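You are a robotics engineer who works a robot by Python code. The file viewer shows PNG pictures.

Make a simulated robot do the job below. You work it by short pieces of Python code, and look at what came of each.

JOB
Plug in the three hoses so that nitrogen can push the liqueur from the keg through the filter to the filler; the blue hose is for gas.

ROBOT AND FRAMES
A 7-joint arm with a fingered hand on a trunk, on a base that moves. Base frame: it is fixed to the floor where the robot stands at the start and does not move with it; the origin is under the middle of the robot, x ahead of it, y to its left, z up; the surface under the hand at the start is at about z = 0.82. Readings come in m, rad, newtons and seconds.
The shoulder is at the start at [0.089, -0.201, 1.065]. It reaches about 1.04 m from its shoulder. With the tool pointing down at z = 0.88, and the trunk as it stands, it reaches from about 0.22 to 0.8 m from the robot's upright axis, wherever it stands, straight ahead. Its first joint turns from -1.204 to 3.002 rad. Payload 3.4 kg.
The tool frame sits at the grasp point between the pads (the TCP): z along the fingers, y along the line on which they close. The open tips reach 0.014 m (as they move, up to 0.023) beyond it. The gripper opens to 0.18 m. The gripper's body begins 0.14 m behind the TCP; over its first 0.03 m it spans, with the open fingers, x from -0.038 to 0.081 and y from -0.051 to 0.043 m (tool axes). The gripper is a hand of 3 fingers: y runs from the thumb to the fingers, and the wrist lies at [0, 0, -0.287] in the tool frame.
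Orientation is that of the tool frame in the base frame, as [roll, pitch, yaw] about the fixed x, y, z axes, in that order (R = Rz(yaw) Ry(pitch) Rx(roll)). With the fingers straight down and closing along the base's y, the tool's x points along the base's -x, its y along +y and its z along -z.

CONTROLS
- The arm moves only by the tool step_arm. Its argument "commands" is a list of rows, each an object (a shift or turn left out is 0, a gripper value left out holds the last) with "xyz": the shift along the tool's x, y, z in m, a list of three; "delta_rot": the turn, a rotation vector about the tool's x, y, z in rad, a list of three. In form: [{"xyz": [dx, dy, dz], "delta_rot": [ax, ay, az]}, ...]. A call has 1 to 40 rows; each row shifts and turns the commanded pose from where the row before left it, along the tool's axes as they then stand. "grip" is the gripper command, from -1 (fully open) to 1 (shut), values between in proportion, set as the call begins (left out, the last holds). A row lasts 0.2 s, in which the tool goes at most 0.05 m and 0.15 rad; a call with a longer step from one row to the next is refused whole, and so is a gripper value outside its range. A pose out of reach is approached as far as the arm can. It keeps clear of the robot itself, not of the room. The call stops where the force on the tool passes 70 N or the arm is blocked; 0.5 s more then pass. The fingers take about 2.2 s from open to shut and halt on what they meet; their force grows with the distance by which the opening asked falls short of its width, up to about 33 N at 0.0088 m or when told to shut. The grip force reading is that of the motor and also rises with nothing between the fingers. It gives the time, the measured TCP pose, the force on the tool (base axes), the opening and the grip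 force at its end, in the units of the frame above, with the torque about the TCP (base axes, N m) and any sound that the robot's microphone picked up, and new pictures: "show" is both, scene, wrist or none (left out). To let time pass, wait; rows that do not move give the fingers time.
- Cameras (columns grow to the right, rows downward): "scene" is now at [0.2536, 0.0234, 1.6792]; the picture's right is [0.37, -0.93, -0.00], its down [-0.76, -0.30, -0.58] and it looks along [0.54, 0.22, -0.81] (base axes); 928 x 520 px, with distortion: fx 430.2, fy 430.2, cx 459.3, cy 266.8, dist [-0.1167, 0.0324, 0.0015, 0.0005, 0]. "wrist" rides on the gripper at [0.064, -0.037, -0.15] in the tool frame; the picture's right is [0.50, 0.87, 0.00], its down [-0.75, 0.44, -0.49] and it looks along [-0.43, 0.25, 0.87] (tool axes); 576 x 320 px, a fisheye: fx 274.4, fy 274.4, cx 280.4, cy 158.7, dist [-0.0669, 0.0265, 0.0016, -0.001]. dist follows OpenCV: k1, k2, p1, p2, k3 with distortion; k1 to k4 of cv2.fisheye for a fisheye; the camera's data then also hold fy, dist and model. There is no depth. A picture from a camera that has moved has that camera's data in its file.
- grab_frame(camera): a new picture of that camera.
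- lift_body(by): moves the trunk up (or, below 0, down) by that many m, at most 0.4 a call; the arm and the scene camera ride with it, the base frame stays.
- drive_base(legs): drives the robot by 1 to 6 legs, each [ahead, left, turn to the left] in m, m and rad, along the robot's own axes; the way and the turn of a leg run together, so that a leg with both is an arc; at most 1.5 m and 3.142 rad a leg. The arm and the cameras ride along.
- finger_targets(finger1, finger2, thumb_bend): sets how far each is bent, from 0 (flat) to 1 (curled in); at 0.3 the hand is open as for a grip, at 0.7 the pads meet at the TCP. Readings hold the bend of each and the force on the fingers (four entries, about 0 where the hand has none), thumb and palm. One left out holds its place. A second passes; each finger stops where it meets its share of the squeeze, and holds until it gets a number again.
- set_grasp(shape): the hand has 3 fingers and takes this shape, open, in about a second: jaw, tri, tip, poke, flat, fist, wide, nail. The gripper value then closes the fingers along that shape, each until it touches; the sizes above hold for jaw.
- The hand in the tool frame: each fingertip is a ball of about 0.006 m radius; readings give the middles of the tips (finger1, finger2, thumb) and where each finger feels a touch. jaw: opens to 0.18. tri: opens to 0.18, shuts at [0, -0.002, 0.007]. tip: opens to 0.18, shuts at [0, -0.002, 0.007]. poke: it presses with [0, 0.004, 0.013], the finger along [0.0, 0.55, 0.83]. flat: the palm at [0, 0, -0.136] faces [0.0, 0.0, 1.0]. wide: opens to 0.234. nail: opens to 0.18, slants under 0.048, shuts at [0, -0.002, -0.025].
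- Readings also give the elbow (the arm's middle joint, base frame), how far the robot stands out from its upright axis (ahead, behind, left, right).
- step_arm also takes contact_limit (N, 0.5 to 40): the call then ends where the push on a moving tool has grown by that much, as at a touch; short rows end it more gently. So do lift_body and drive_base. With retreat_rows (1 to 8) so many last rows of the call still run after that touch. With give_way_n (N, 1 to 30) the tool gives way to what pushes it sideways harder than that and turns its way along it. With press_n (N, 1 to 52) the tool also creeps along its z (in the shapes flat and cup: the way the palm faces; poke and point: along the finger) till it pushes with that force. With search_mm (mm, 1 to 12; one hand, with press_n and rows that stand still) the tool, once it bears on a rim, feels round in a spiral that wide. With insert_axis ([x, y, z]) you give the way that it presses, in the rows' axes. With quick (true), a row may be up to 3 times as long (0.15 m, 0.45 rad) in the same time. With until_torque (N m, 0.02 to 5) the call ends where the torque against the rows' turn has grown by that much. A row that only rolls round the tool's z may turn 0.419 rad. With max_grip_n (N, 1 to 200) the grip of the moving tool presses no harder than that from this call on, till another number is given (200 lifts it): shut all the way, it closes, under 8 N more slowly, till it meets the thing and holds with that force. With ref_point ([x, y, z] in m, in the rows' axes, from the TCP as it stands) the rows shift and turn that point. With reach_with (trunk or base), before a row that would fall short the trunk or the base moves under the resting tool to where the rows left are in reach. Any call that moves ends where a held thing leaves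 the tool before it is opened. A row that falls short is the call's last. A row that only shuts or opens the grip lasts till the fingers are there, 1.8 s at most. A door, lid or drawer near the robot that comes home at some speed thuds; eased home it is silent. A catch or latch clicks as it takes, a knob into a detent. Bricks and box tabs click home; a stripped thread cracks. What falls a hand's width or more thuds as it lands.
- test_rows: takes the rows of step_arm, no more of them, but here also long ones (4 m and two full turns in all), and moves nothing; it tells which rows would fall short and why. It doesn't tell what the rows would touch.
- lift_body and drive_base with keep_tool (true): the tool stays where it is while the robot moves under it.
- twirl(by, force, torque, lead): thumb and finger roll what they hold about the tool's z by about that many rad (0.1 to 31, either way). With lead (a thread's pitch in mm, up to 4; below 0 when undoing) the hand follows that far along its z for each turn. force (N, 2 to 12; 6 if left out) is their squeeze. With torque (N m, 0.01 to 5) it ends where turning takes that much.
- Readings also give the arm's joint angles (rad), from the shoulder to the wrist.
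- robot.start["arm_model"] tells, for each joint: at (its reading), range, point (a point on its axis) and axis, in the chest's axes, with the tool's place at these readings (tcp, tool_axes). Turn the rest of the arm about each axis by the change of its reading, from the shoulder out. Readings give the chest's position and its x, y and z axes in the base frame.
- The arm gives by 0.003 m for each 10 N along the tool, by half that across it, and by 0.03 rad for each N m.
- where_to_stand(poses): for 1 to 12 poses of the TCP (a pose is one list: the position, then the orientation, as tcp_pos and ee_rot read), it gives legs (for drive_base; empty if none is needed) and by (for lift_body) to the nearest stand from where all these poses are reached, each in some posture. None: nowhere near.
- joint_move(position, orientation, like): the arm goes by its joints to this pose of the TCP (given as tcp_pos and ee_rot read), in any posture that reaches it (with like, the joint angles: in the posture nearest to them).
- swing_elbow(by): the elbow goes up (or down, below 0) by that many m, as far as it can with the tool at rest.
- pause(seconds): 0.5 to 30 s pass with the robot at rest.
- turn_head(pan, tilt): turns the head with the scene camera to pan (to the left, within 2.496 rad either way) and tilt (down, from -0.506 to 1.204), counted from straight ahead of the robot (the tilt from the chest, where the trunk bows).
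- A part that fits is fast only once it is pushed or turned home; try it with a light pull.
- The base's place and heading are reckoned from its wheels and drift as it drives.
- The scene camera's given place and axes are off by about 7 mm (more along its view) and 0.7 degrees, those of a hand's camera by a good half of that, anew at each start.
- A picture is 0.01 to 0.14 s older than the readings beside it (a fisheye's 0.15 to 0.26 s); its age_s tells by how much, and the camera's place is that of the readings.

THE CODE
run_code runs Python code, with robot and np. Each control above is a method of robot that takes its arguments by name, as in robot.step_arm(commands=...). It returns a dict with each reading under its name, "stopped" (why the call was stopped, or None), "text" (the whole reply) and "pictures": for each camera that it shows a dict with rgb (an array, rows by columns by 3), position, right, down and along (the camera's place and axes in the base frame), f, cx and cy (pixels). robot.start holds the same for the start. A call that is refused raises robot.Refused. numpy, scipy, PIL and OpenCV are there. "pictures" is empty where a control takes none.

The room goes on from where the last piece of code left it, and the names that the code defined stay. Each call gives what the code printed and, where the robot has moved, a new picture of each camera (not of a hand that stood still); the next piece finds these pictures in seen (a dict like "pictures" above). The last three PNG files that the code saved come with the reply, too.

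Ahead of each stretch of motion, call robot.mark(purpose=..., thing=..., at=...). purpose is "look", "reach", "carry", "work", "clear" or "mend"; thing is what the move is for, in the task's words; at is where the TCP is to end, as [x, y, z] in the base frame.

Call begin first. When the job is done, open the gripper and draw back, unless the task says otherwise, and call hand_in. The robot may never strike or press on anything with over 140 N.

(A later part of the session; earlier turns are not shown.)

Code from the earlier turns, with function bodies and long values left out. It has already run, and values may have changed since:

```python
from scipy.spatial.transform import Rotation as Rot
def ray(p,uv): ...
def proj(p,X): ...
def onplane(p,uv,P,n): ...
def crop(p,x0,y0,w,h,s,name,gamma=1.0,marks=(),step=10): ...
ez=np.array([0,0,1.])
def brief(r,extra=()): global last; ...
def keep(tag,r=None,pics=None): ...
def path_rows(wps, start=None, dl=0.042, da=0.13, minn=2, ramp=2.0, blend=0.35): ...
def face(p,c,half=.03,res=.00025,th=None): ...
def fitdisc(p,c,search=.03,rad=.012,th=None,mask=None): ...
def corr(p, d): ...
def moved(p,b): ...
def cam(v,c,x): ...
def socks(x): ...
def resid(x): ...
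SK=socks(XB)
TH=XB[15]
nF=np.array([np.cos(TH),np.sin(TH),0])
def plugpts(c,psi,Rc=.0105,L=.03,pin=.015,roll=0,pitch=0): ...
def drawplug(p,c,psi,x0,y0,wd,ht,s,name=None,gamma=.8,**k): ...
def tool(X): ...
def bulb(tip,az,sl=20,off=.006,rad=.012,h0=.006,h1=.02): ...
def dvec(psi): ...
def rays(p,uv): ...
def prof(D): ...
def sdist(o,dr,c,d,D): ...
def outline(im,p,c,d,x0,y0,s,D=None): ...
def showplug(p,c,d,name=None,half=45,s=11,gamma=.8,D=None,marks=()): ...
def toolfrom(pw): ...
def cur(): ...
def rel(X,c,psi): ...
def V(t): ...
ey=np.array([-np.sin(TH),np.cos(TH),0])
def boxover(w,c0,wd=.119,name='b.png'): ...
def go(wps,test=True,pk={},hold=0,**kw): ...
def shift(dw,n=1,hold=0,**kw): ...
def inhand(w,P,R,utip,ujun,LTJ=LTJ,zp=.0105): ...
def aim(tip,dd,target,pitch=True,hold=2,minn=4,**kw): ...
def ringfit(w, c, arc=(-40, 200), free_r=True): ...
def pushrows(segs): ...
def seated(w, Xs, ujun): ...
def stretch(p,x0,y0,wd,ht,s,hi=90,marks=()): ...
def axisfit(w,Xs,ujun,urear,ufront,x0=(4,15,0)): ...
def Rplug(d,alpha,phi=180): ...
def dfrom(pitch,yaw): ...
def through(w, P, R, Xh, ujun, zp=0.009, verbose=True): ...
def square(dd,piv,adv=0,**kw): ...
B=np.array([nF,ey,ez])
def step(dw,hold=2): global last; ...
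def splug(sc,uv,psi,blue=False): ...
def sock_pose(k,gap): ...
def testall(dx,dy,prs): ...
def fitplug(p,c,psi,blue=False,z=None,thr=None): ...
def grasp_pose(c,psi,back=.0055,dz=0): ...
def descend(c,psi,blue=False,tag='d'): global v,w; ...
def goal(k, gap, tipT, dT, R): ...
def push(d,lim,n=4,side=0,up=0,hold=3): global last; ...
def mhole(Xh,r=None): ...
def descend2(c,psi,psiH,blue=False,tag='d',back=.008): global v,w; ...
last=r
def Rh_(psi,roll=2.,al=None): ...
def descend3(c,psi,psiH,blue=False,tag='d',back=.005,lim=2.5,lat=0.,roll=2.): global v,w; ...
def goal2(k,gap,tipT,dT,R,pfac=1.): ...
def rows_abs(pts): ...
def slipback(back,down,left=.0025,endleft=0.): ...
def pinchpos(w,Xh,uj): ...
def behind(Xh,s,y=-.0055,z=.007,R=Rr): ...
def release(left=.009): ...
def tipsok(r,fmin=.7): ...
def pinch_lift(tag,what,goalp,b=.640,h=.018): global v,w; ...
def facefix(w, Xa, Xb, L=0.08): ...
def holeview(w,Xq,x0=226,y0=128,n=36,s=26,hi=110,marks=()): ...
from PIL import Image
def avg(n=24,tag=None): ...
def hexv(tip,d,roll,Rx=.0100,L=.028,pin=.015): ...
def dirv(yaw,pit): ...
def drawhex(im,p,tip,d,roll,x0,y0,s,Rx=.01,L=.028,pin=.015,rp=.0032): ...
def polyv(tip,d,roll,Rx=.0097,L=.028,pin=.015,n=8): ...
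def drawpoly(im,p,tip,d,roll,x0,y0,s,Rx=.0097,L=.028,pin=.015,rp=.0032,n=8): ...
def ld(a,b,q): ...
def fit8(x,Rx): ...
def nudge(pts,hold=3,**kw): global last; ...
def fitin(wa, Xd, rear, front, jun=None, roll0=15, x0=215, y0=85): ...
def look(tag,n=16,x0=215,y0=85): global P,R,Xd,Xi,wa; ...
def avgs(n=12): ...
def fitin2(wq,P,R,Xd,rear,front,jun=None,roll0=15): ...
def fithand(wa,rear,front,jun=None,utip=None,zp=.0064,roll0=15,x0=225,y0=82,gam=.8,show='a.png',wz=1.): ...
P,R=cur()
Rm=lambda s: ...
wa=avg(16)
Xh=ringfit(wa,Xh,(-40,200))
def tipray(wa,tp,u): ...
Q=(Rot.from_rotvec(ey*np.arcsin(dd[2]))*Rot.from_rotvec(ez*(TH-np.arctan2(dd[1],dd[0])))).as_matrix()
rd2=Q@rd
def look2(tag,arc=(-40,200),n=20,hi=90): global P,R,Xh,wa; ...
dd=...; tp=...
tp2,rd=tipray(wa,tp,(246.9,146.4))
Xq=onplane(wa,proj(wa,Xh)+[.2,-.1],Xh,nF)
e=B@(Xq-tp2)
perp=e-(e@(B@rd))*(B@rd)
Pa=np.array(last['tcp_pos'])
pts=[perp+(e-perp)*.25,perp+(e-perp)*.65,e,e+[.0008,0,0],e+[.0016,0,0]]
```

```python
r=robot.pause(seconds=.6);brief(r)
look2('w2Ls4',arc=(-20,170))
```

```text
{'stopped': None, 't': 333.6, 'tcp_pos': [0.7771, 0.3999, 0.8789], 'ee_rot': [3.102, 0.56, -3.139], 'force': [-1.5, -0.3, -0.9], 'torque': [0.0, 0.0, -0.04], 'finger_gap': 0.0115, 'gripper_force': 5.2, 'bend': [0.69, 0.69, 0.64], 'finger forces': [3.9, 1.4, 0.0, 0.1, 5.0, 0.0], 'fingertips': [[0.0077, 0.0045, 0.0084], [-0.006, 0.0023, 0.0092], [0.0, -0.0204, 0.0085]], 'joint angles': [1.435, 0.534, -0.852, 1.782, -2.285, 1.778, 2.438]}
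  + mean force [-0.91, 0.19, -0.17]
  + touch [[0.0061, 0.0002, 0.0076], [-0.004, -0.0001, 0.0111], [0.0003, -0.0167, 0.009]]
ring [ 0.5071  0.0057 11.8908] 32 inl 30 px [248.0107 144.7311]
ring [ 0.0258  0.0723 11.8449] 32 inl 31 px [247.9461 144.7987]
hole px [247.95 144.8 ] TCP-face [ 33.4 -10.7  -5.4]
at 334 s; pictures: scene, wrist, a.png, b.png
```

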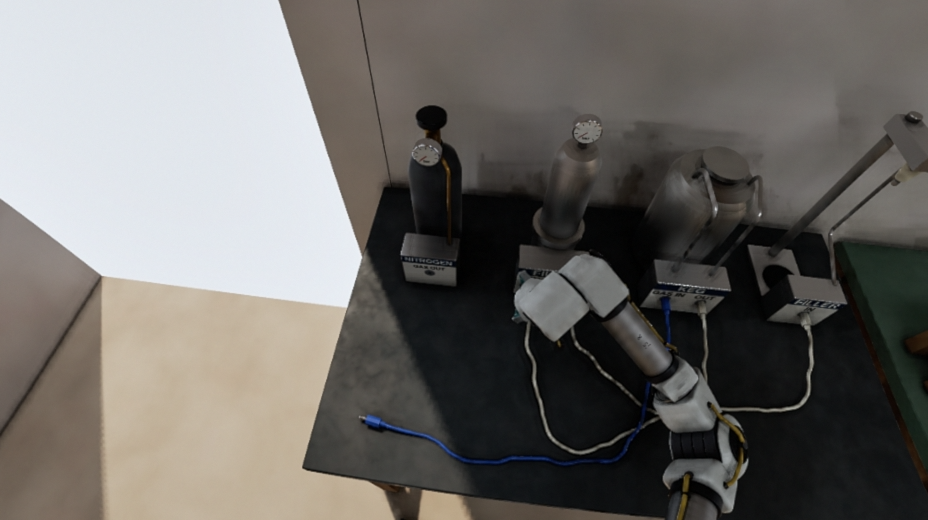

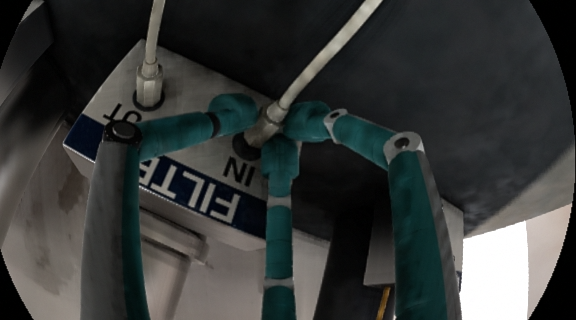

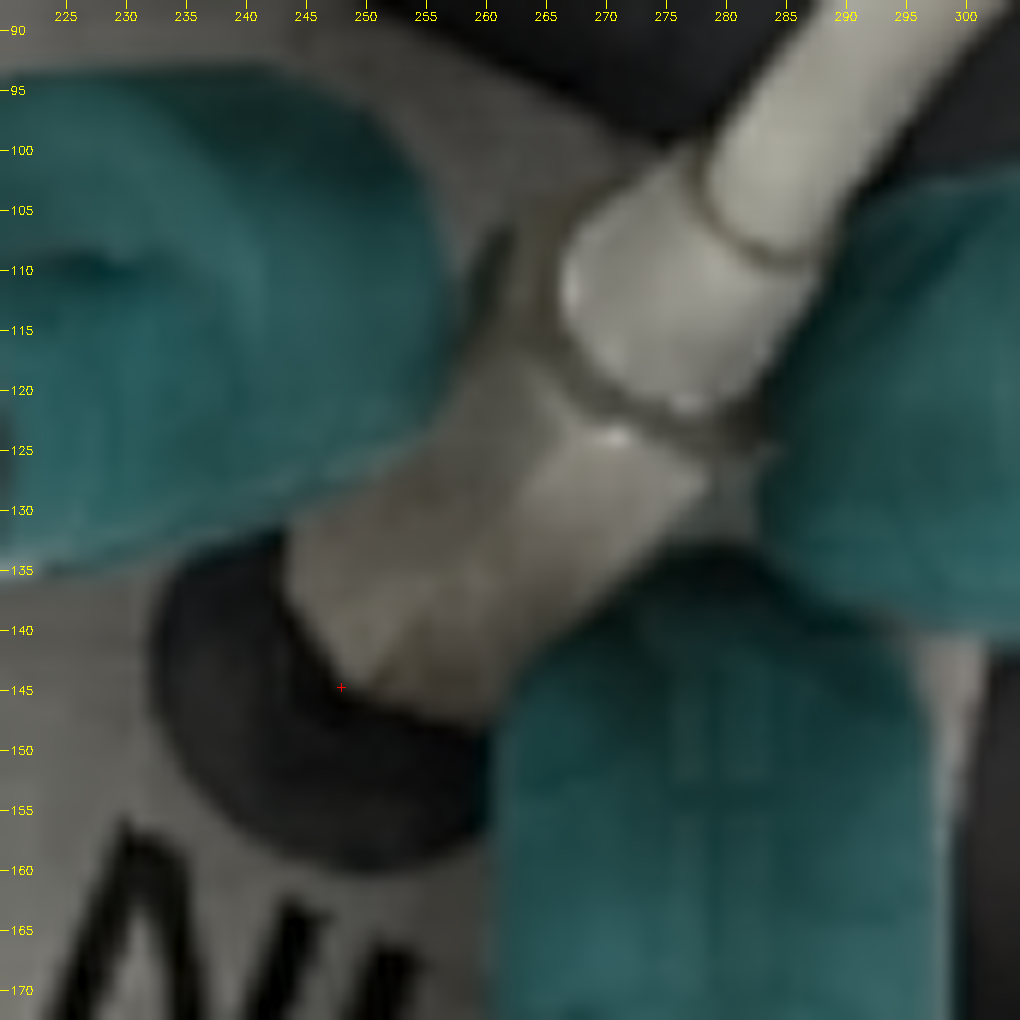

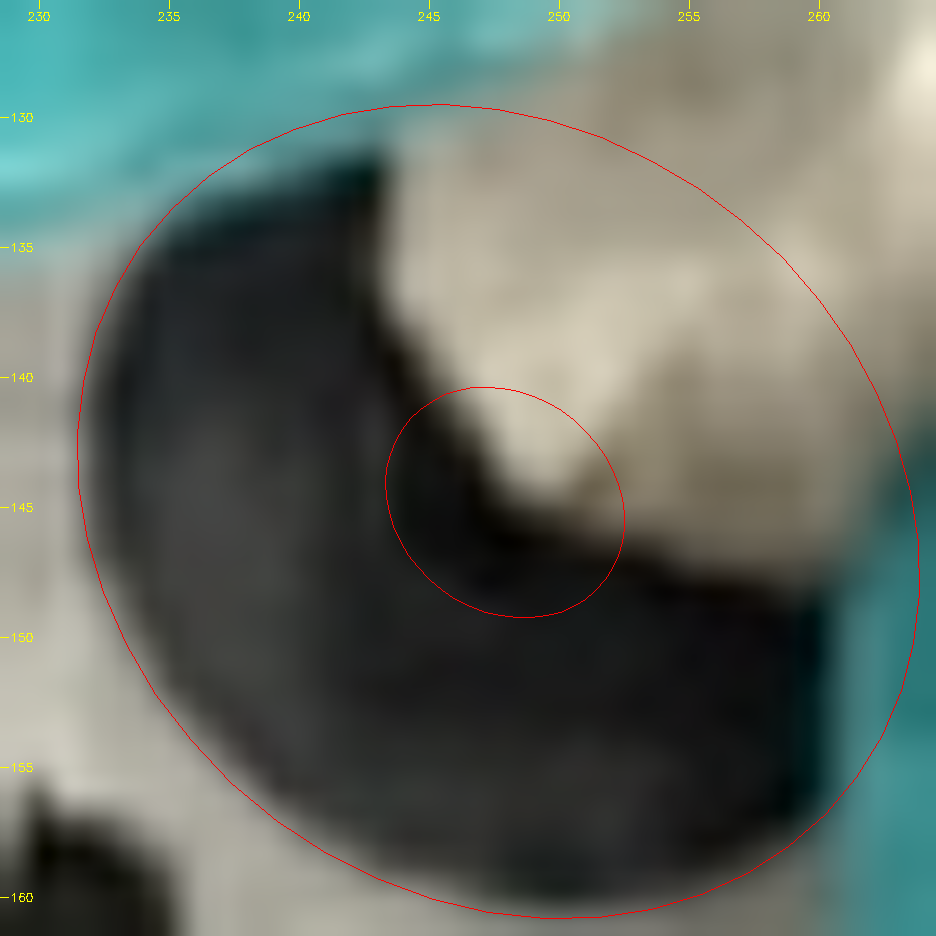

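```python
tp,dd,x=fithand(wa,{0:(278.5,127.5),7:(267,122)},{0:(260,148.5),7:(249,145),6:(243.3,136.5)},(283.3,104),roll0=25,wz=3,x0=222,y0=88,gam=.7)
print('tip-hole',B@(tp-Xh)*1e3)
Xt=onplane(wa,proj(wa,tp),Xh,nF);print('tip on face',B@(Xt-Xh)*1e3)
```

```text
tip-pinch,y,z,yaw rel,pitch,roll [29.9 -9.9  6.4 -0.   1.8 28.9] cost 1.19 yaw abs -0.1 tip px [249.  145.9]
tip-hole [-0.1297  0.9466  0.5618]
tip on face [-0.      0.9685  0.4836]
at 334 s; pictures: a.png
```

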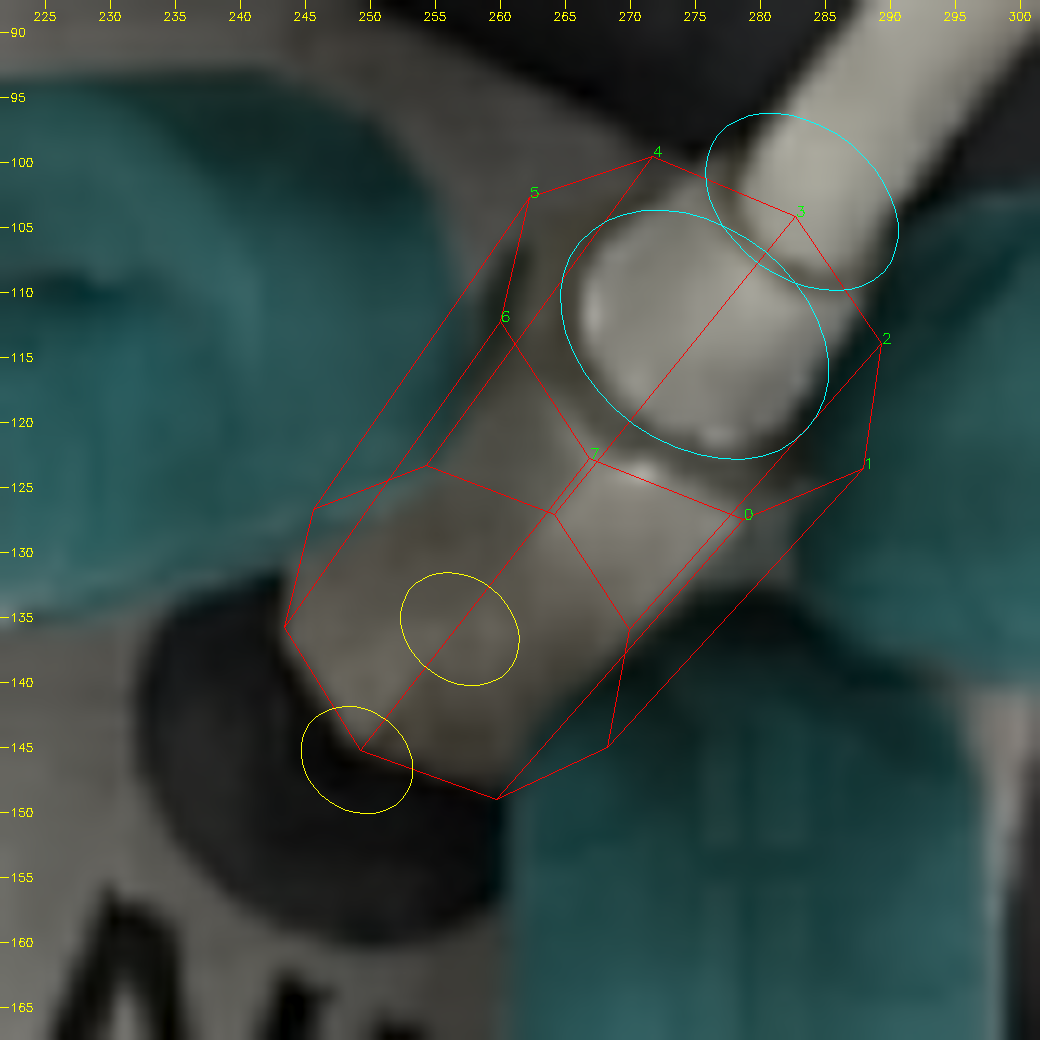

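```python
r=nudge([(0,-.0005,-.0003),(0,-.001,-.0006)],hold=4)
look2('w2Ls5',arc=(-20,170))
```

```text
pos [ 5.4 -0.5 -3.8] F [-0.6 -0.1 -0.5] T [0.02, 0.01, -0.03] ff [4.0, 1.5, 0.0, 0.1, 4.9, 0.1] tips [[6.1, 5.1, 9.1], [-6.9, 4.0, 7.7], [0.1, -19.5, 7.8]] None None
ring [-0.334  -1.2368 12.0824] 31 inl 26 px [249.4831 146.7697]
ring [ 0.023   0.0302 12.041 ] 32 inl 28 px [249.4408 146.7908]
hole px [249.44 146.79] TCP-face [33.9 -9.2 -4.7]
at 335 s; pictures: scene, wrist, a.png, b.png
```

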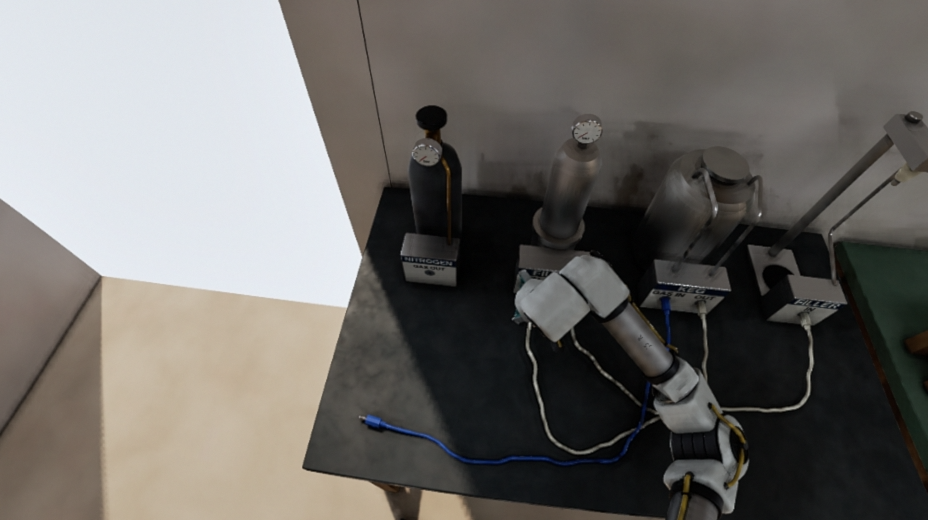

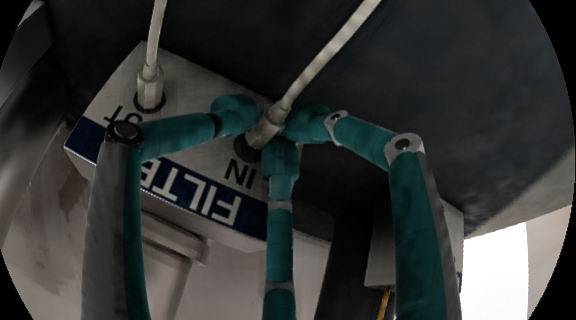

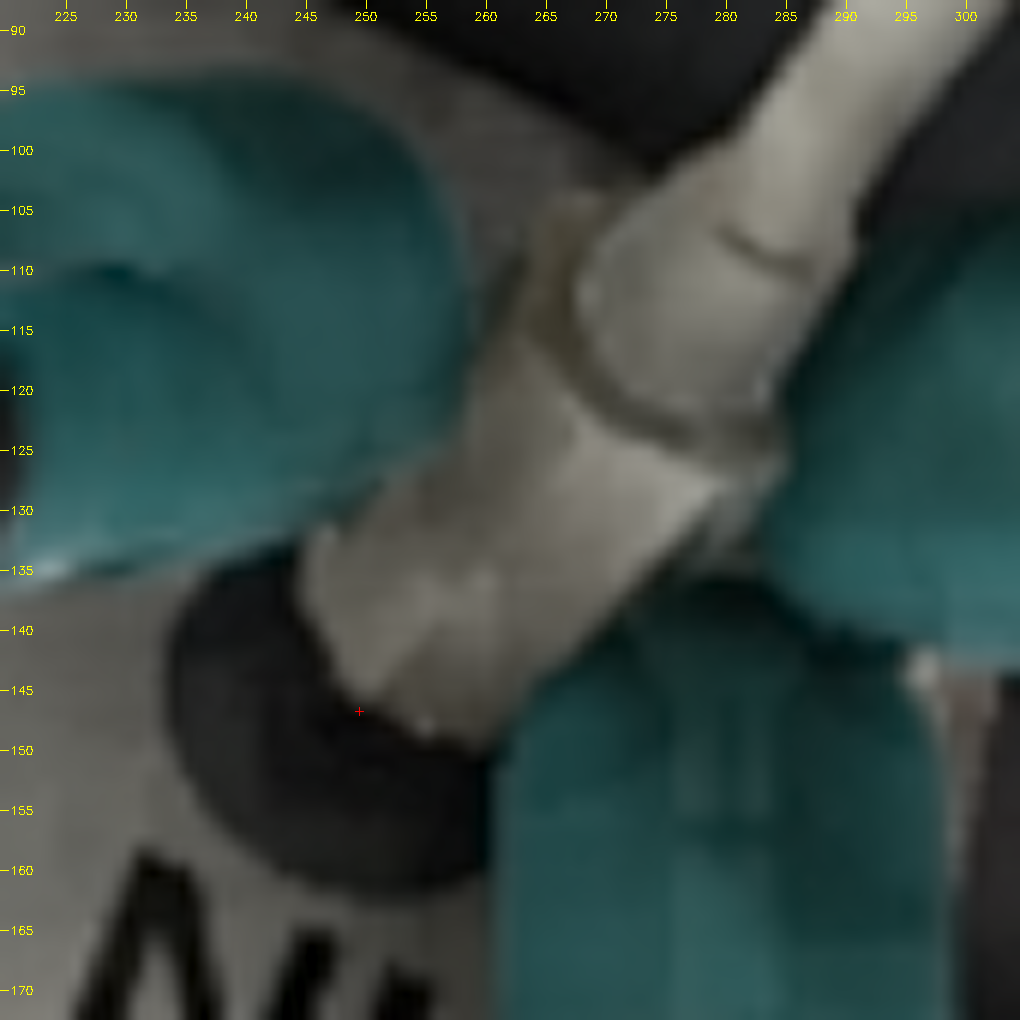

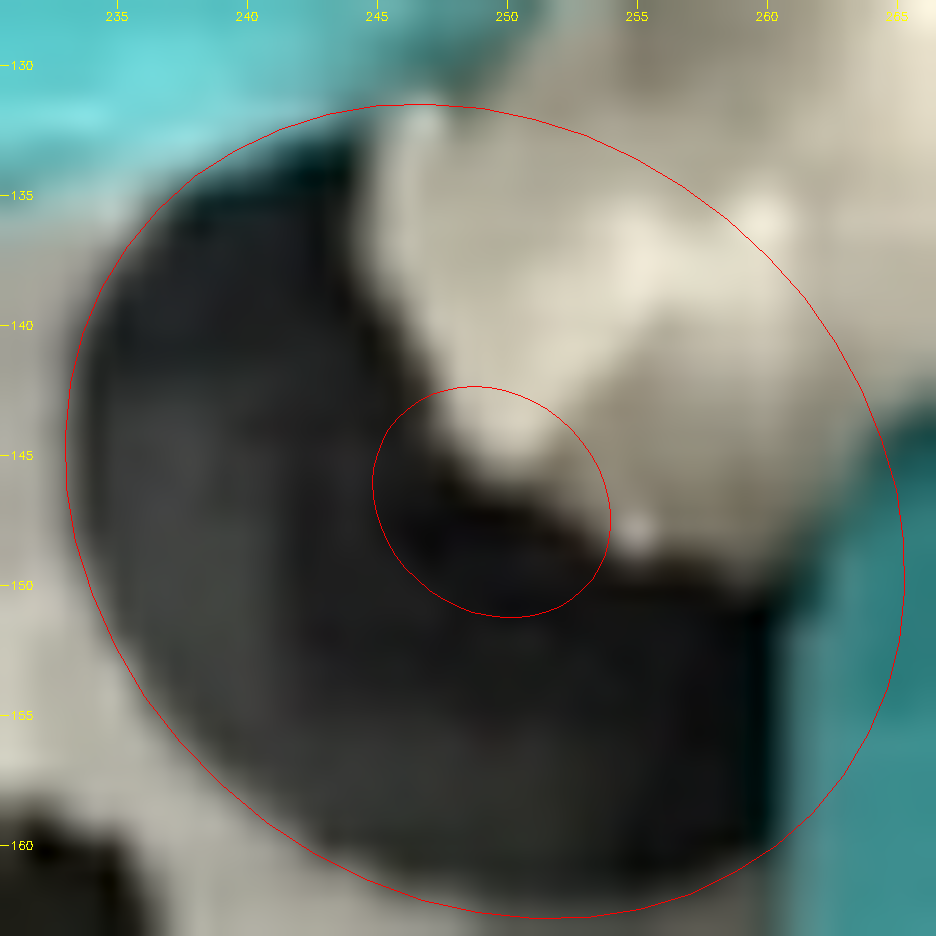

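```python
tp,dd,x=fithand(wa,{0:(279.5,128),7:(268,123)},{0:(260,150.3),7:(249.5,146.3),6:(244.2,137.3)},(284.7,104.3),roll0=25,wz=3,show=None)
print('tip-hole',B@(tp-Xh)*1e3)
r=nudge([(.0008,0,0),(.0016,0,.0002),(.0025,0,.0005)],hold=4)
look2('w2Ls6',arc=(-20,170))
```

```text
tip-pinch,y,z,yaw rel,pitch,roll [30.6 -9.   6.4 -0.3  3.5 26.9] cost 0.27 yaw abs -0.4 tip px [249.3 148. ]
tip-hole [0.0526 0.2147 0.8793]
pos [ 7.2 -1.4 -3.3] F [-3.8  0.4 -0.2] T [-0.01, 0.03, -0.04] ff [4.8, 2.2, 0.0, 0.1, 6.0, 0.1] tips [[6.1, 5.1, 9.1], [-6.9, 4.0, 7.9], [0.1, -19.5, 7.8]] None None
ring [ 0.5337  1.0411 11.6801] 32 inl 22 px [250.2894 145.4085]
ring [-0.0582 -0.18   11.8069] 32 inl 28 px [250.4422 145.2348]
hole px [250.44 145.23] TCP-face [31.6 -9.3 -4.9]
at 337 s; pictures: scene, wrist, a.png, b.png
```

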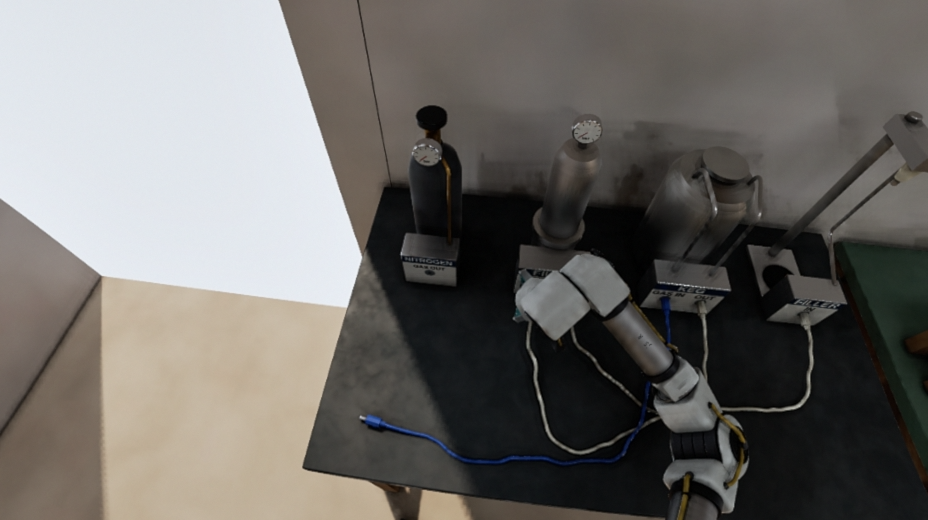

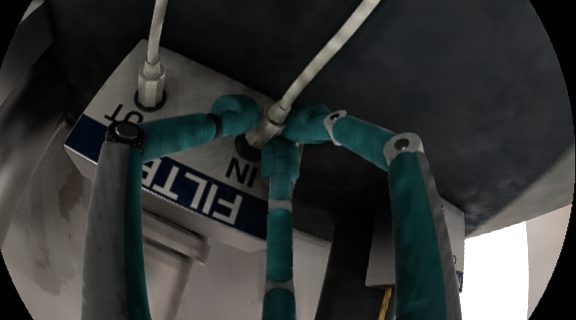

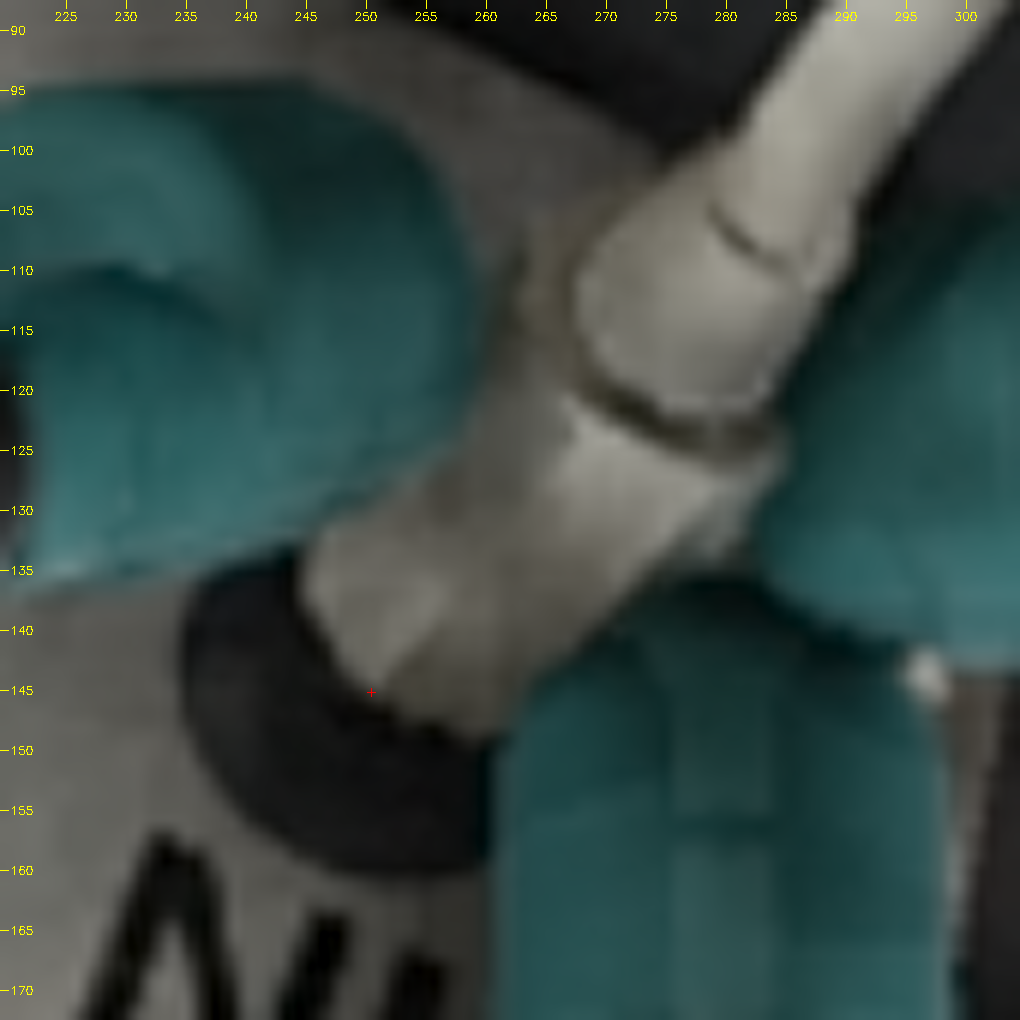

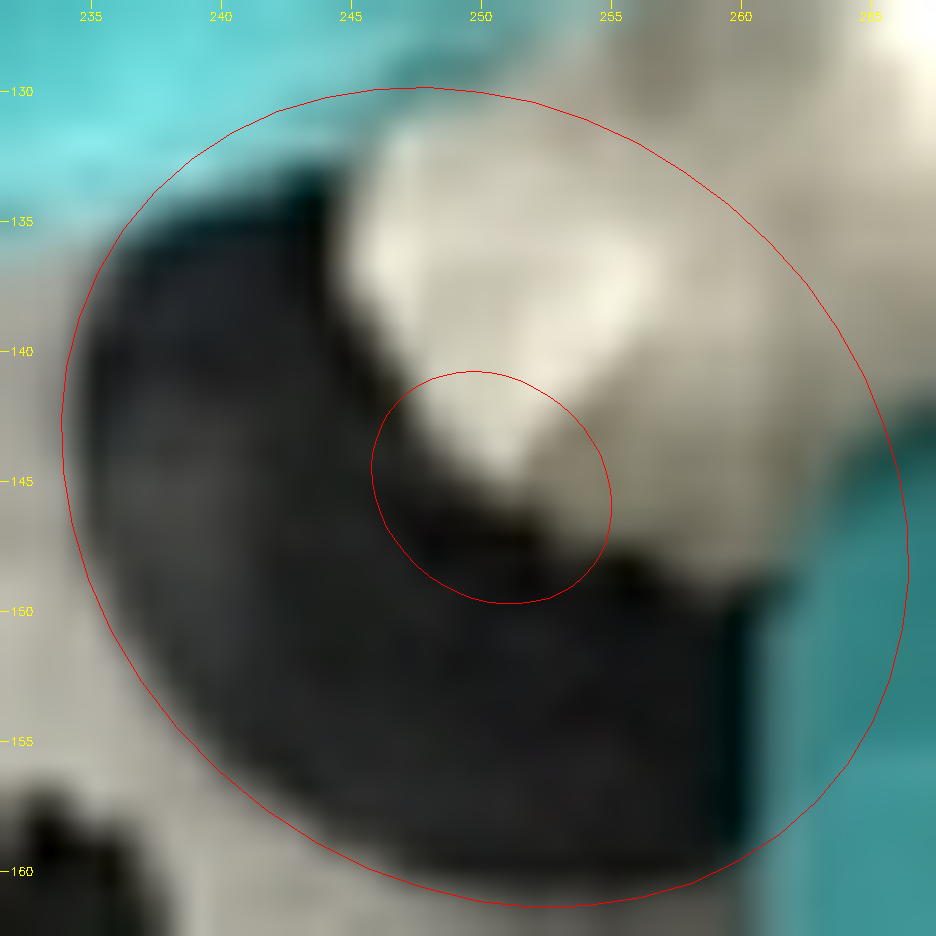

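```python
tp,dd,x=fithand(wa,{0:(279.5,127.7),7:(268,122.5)},{0:(260,149.3),7:(250,145.6),6:(244.3,137)},(284.7,104.3),roll0=25,wz=3,show=None)
print('tip-hole',B@(tp-Xh)*1e3)
P,R=cur();Q=Rot.from_rotvec(ey*np.radians(2.5)).as_matrix()
r=go([(P-nF*.0024,R),(tp+Q@(P-tp)-nF*.0025-ez*.0011,Q@R)],pk=dict(dl=.0015,da=.03,ramp=0),hold=4)
print('F',B@np.array(r['mean force']))
look2('w2Ls7',arc=(-20,170))
```

```text
tip-pinch,y,z,yaw rel,pitch,roll [30.  -9.2  6.4 -0.2  2.5 27.5] cost 0.87 yaw abs -0.3 tip px [249.6 147. ]
tip-hole [1.814  0.1632 0.4818]
{'stopped': None, 't': 338.7, 'tcp_pos': [0.7759, 0.397, 0.8798], 'ee_rot': [3.101, 0.517, -3.136], 'force': [0.0, 0.5, -0.6], 'torque': [-0.01, -0.06, 0.01], 'finger_gap': 0.0106, 'gripper_force': 6.3, 'bend': [0.69, 0.69, 0.64], 'finger forces': [4.8, 1.8, 0.0, 0.1, 6.0, 0.1], 'fingertips': [[0.0044, 0.0059, 0.0079], [-0.0077, 0.0039, 0.0075], [0.0001, -0.0195, 0.0078]], 'joint angles': [1.447, 0.522, -0.845, 1.737, -2.253, 1.796, 2.416]}
  + mean force [0.56, 0.3, -0.02]
  + touch [[0.0042, 0.0008, 0.0076], [-0.007, 0.0004, 0.0134], [-0.0005, -0.0158, 0.0089]]
  + joints allow a turn about the tool's z of [0.873, -5.585]
rows 4 err mm [-0.3333 -0.2348  1.622 ] deg [ 0.2454 -0.1134  0.1544]
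F [ 0.5676  0.2854 -0.02  ]
ring [-0.6832  0.5227 11.9385] 32 inl 28 px [249.2641 146.7223]
ring [-0.0444 -0.0876 11.9853] 32 inl 30 px [249.3564 146.6495]
hole px [249.36 146.65] TCP-face [33.1 -9.3 -6. ]
at 339 s; pictures: scene, wrist, a.png, b.png
```

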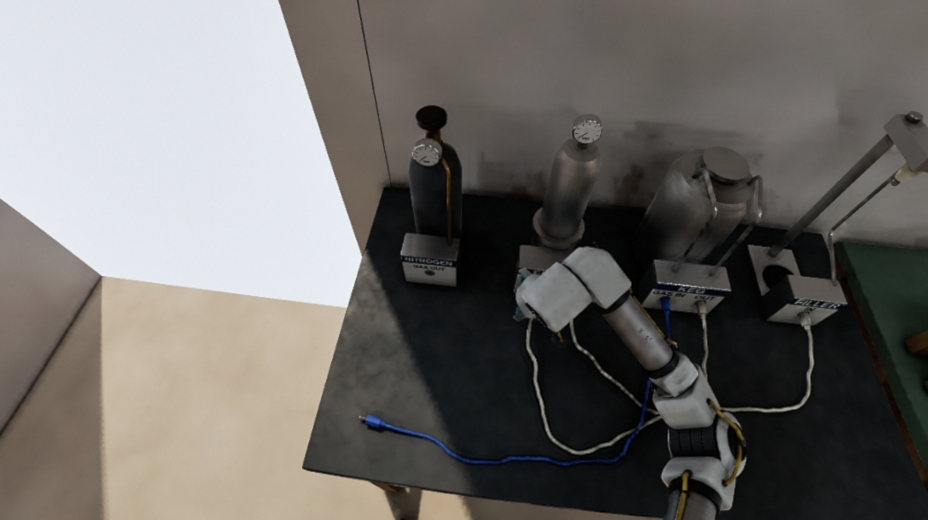

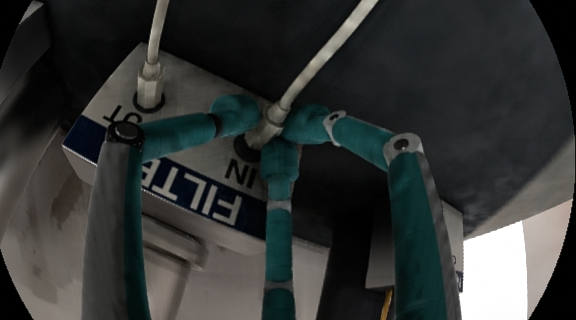

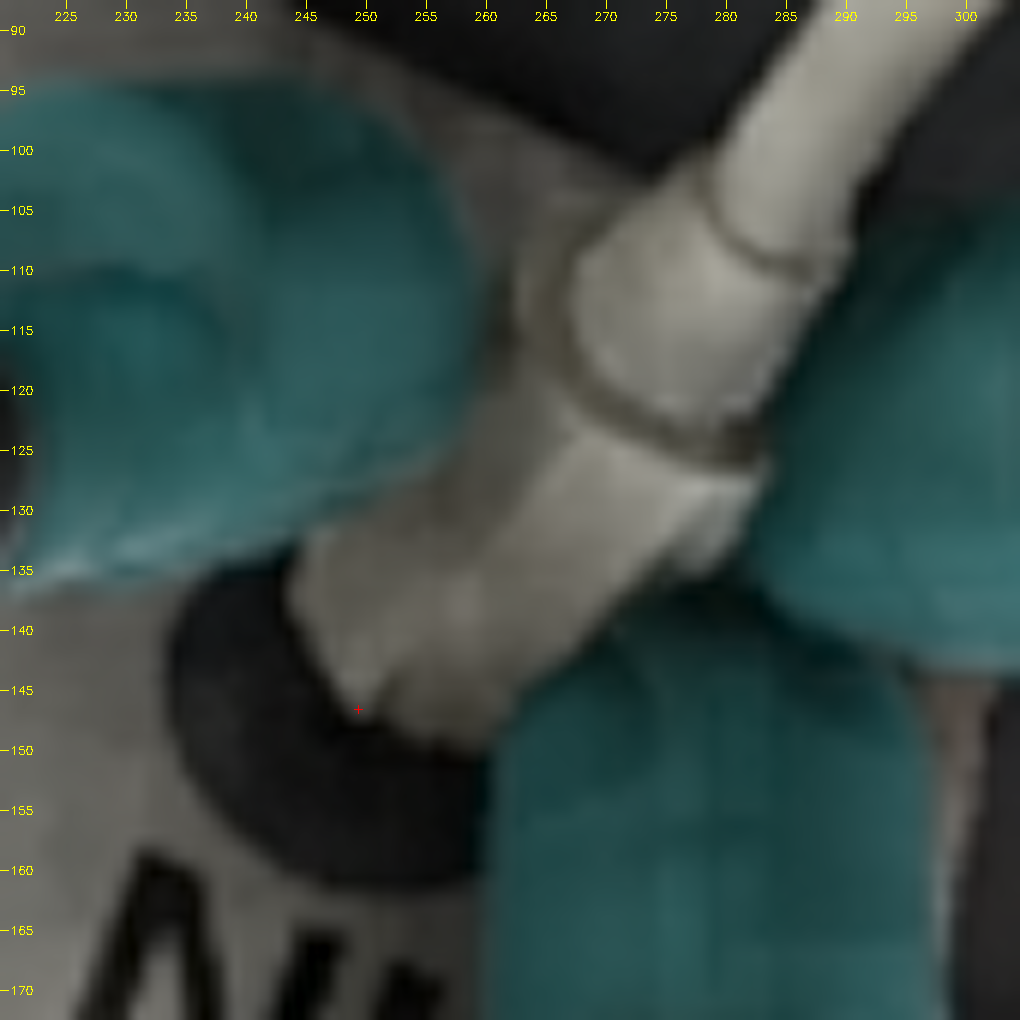

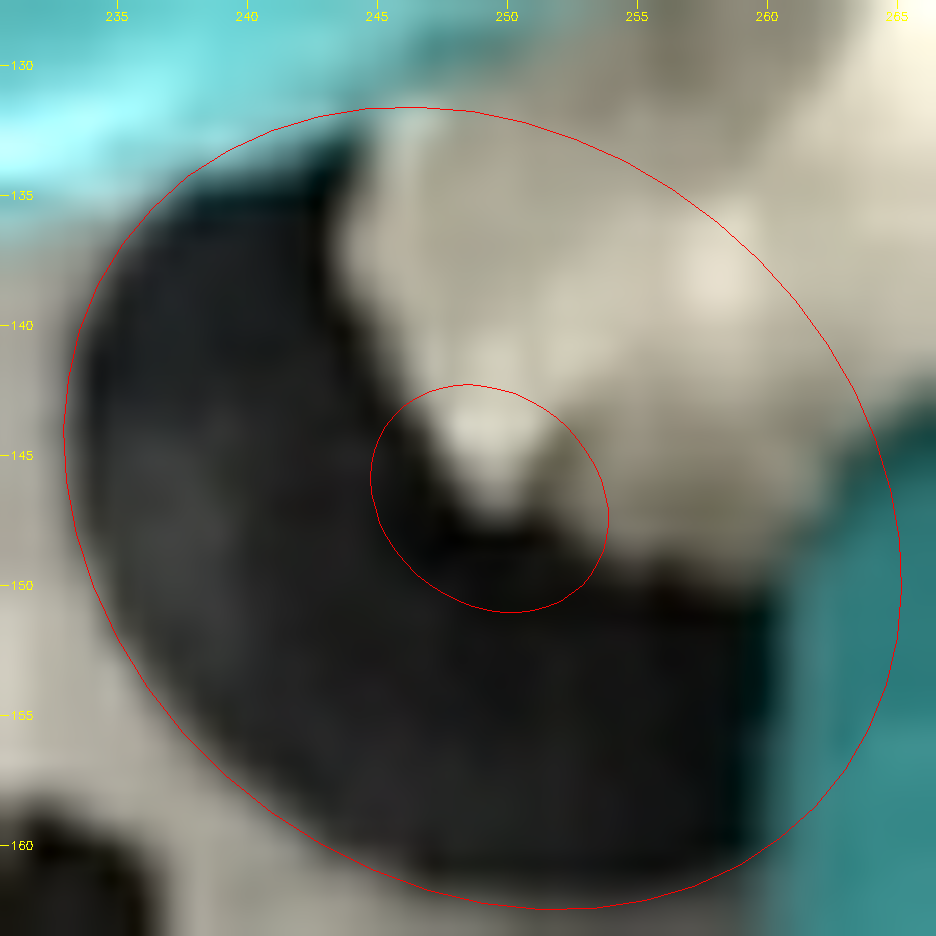

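```python
r=robot.finger_targets(thumb_bend=.665);brief(r)
pts=[(.001,0,.0007),(.002,0,.0013),(.003,.0005,.0015),(.004,0,.0019),(.005,-.0005,.0015),(.006,0,.0013)]
r=nudge(pts,hold=4,contact_limit=9);mhole(Xh);print(r.get('touch'))
look2('w2Ls8',arc=(-20,170))
```

```text
{'stopped': None, 't': 339.6, 'tcp_pos': [0.7771, 0.3962, 0.8784], 'ee_rot': [3.102, 0.517, 3.142], 'force': [0.3, -2.2, -0.2], 'torque': [-0.02, -0.05, -0.11], 'finger_gap': 0.0104, 'gripper_force': 16.2, 'bend': [0.69, 0.69, 0.67], 'finger forces': [9.8, 5.7, 0.0, 0.0, 17.0, 0.1], 'fingertips': [[0.0072, 0.0073, 0.0069], [-0.0047, 0.0064, 0.0081], [-0.0004, -0.0173, 0.0093]], 'joint angles': [1.447, 0.522, -0.845, 1.737, -2.257, 1.798, 2.417]}
  + mean force [0.78, -1.42, -0.12]
  + touch [[0.0081, 0.0036, 0.0072], [-0.0061, 0.0026, 0.0131], [0.0004, -0.0135, 0.0094]]
pos [10.5  0.3 -0.3] F [-3.7 -1.7  2.2] T [0.02, 0.07, 0.04] ff [6.7, 2.3, 0.0, 0.2, 7.1, 0.0] tips [[5.0, 2.6, 9.6], [-8.4, 1.1, 8.1], [0.0, -19.8, 7.0]] None None
M about hole [0.057 0.108 0.13 ]
[[0.0059, -0.0015, 0.0101], [-0.0088, -0.0025, 0.015], [0.0012, -0.0164, 0.0088]]
ring [-0.252  -1.6922 12.1218] 29 inl 19 px [251.4063 140.043 ]
ring [-0.0857 -0.1873 12.3141] 29 inl 16 px [251.5941 139.8837]
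hole px [251.59 139.88] TCP-face [ 27.7 -10.3  -8.2]
at 342 s; pictures: scene, wrist, a.png, b.png
```

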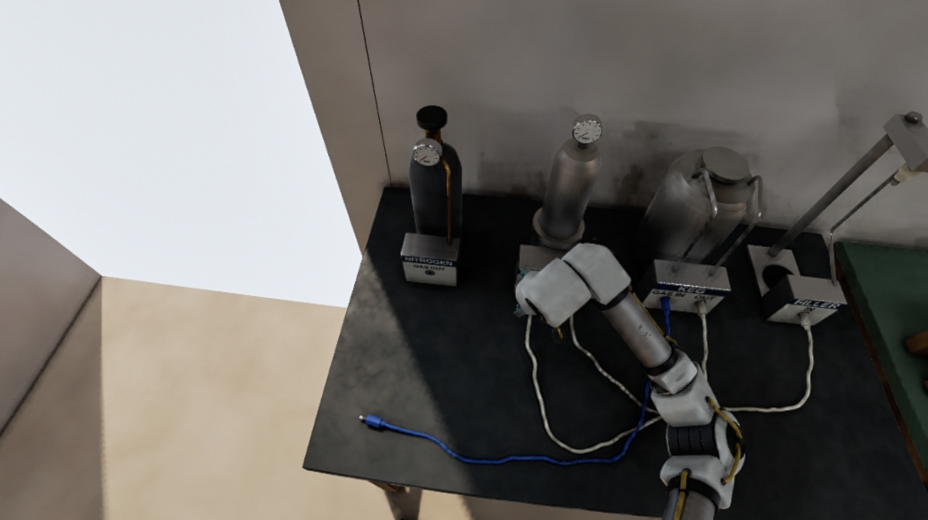

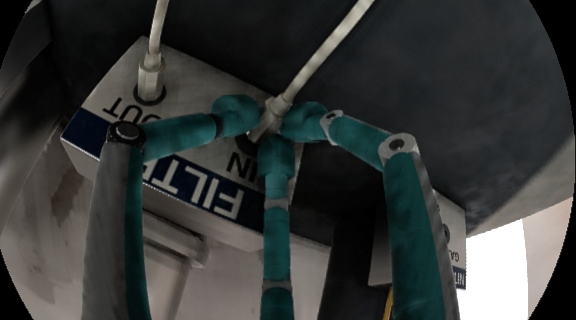

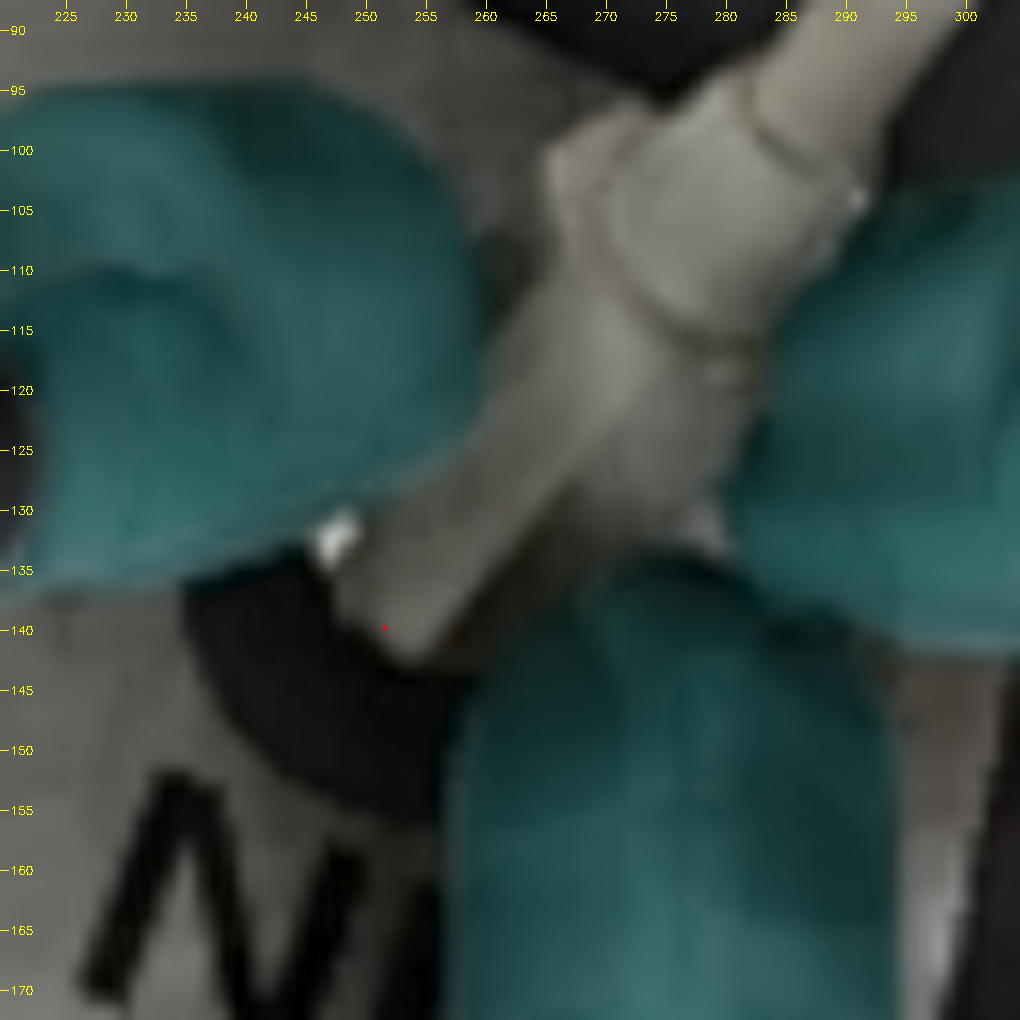

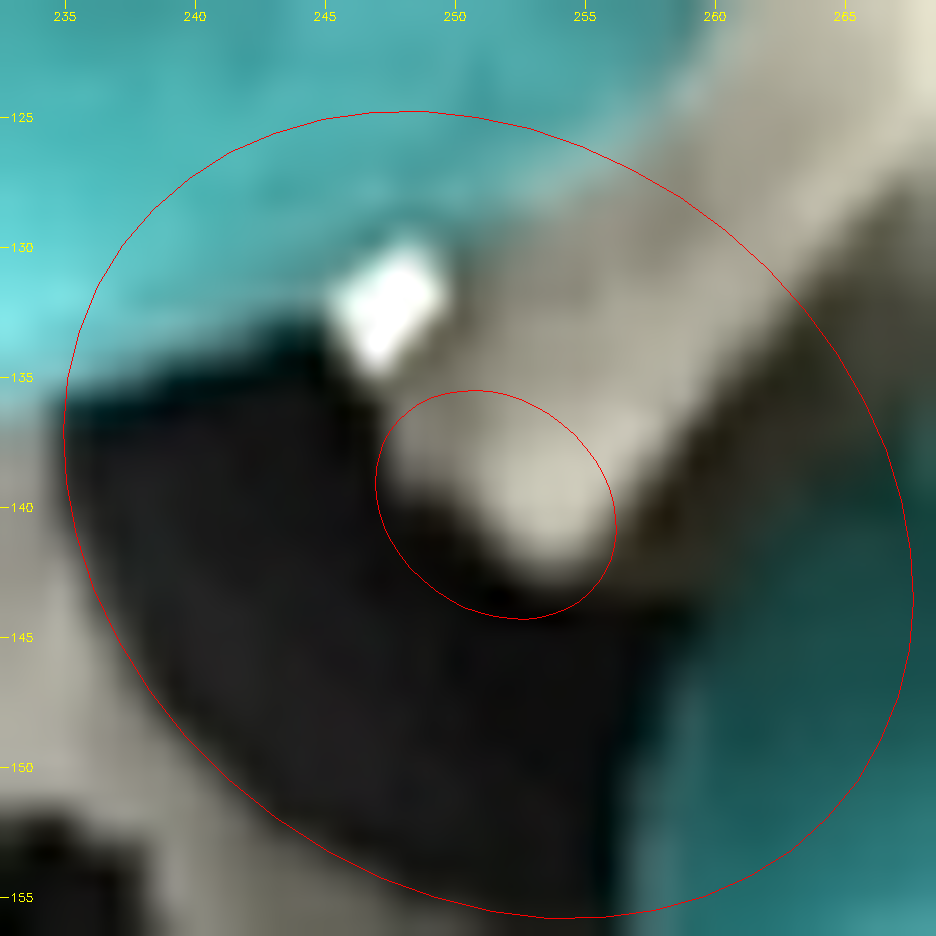

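```python
Xh=ringfit(wa,Xh,(10,150),free_r=False);Xh=ringfit(wa,Xh,(10,150),free_r=False);print(Xh)
tp,dd,m=fitin(wa,Xh,{6:(267,110),5:(265,100.5),4:(272,96)},{7:(254,143),6:(247,135.5)},(288,97),roll0=45,x0=220,y0=85)
T=P+np.array(last['fingertips'])@R.T
print('tips rel. rear face (along,left,up)',((T-(tp-dd*.043))@B.T*1e3).round(1))
print('rear face rel. hole',B@(tp-dd*.043-Xh)*1e3)
for t in ['w1Ls14','w1Ls15','w1Ls17','w1Ls18','w1Ls19','w1Ls20']:
    q=V(t)['r'];print(t,q['ee_rot'],q['fingertips'],q['finger forces'])
```

```text
ring [ 0.2871  0.2321 12.    ] 23 inl 16 px [251.1258 139.9684]
ring [-0.0417  0.0299 12.    ] 23 inl 17 px [251.1679 140.0284]
[0.8103 0.3896 0.8717]
depth,yaw,pitch,roll,dy,dz [ 5.1 -3.   4.  44.7  0.2 -0.1] cost 0.96 axis at x=0 [-0.  -9.5 10.7] behind centre -1.3
tips rel. rear face (along,left,up) [[ 10.4  11.3  -0. ]
 [ 21.3   9.6   7.8]
 [ 13.5 -11.2   3.9]]
rear face rel. hole [-37.7148   2.2273  -2.6997]
w1Ls14 [3.094, 0.518, -3.05] [[0.0056, 0.0033, 0.0068], [-0.0061, 0.0028, 0.0078], [0.0, -0.0289, 0.007]] [0.0, 0.0, 0.0, 0.0, 0.0, 0.0]
w1Ls15 [3.098, 0.518, -3.049] [[0.0083, 0.003, 0.0068], [-0.0062, 0.0059, 0.0064], [0.0006, -0.0169, 0.0069]] [1.7, 3.8, 0.0, 0.0, 6.2, 0.0]
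w1Ls17 [3.093, 0.516, -2.96] [[0.0074, 0.0036, 0.0061], [-0.0051, 0.0045, 0.0067], [0.0002, -0.0157, 0.0073]] [2.2, 3.2, 0.0, 0.0, 5.0, 0.1]
w1Ls18 [3.092, 0.515, -2.956] [[0.0033, 0.003, 0.0072], [-0.011, 0.0023, 0.009], [0.0002, -0.0209, 0.0068]] [8.1, 3.7, 0.0, 0.1, 0.0, 0.0]
w1Ls19 [3.089, 0.503, -2.955] [[0.0035, 0.0014, 0.0057], [0.0082, 0.013, 0.0036], [-0.0003, -0.0207, 0.0085]] [15.5, 0.1, 0.1, 0.1, 1.2, 0.1]
w1Ls20 [3.091, 0.507, -2.955] [[0.0067, 0.0056, 0.0082], [-0.0092, 0.0039, 0.0068], [-0.0001, -0.0205, 0.008]] [10.0, 5.6, 0.0, 0.0, 0.0, 0.1]
at 342 s; pictures: a.png
```

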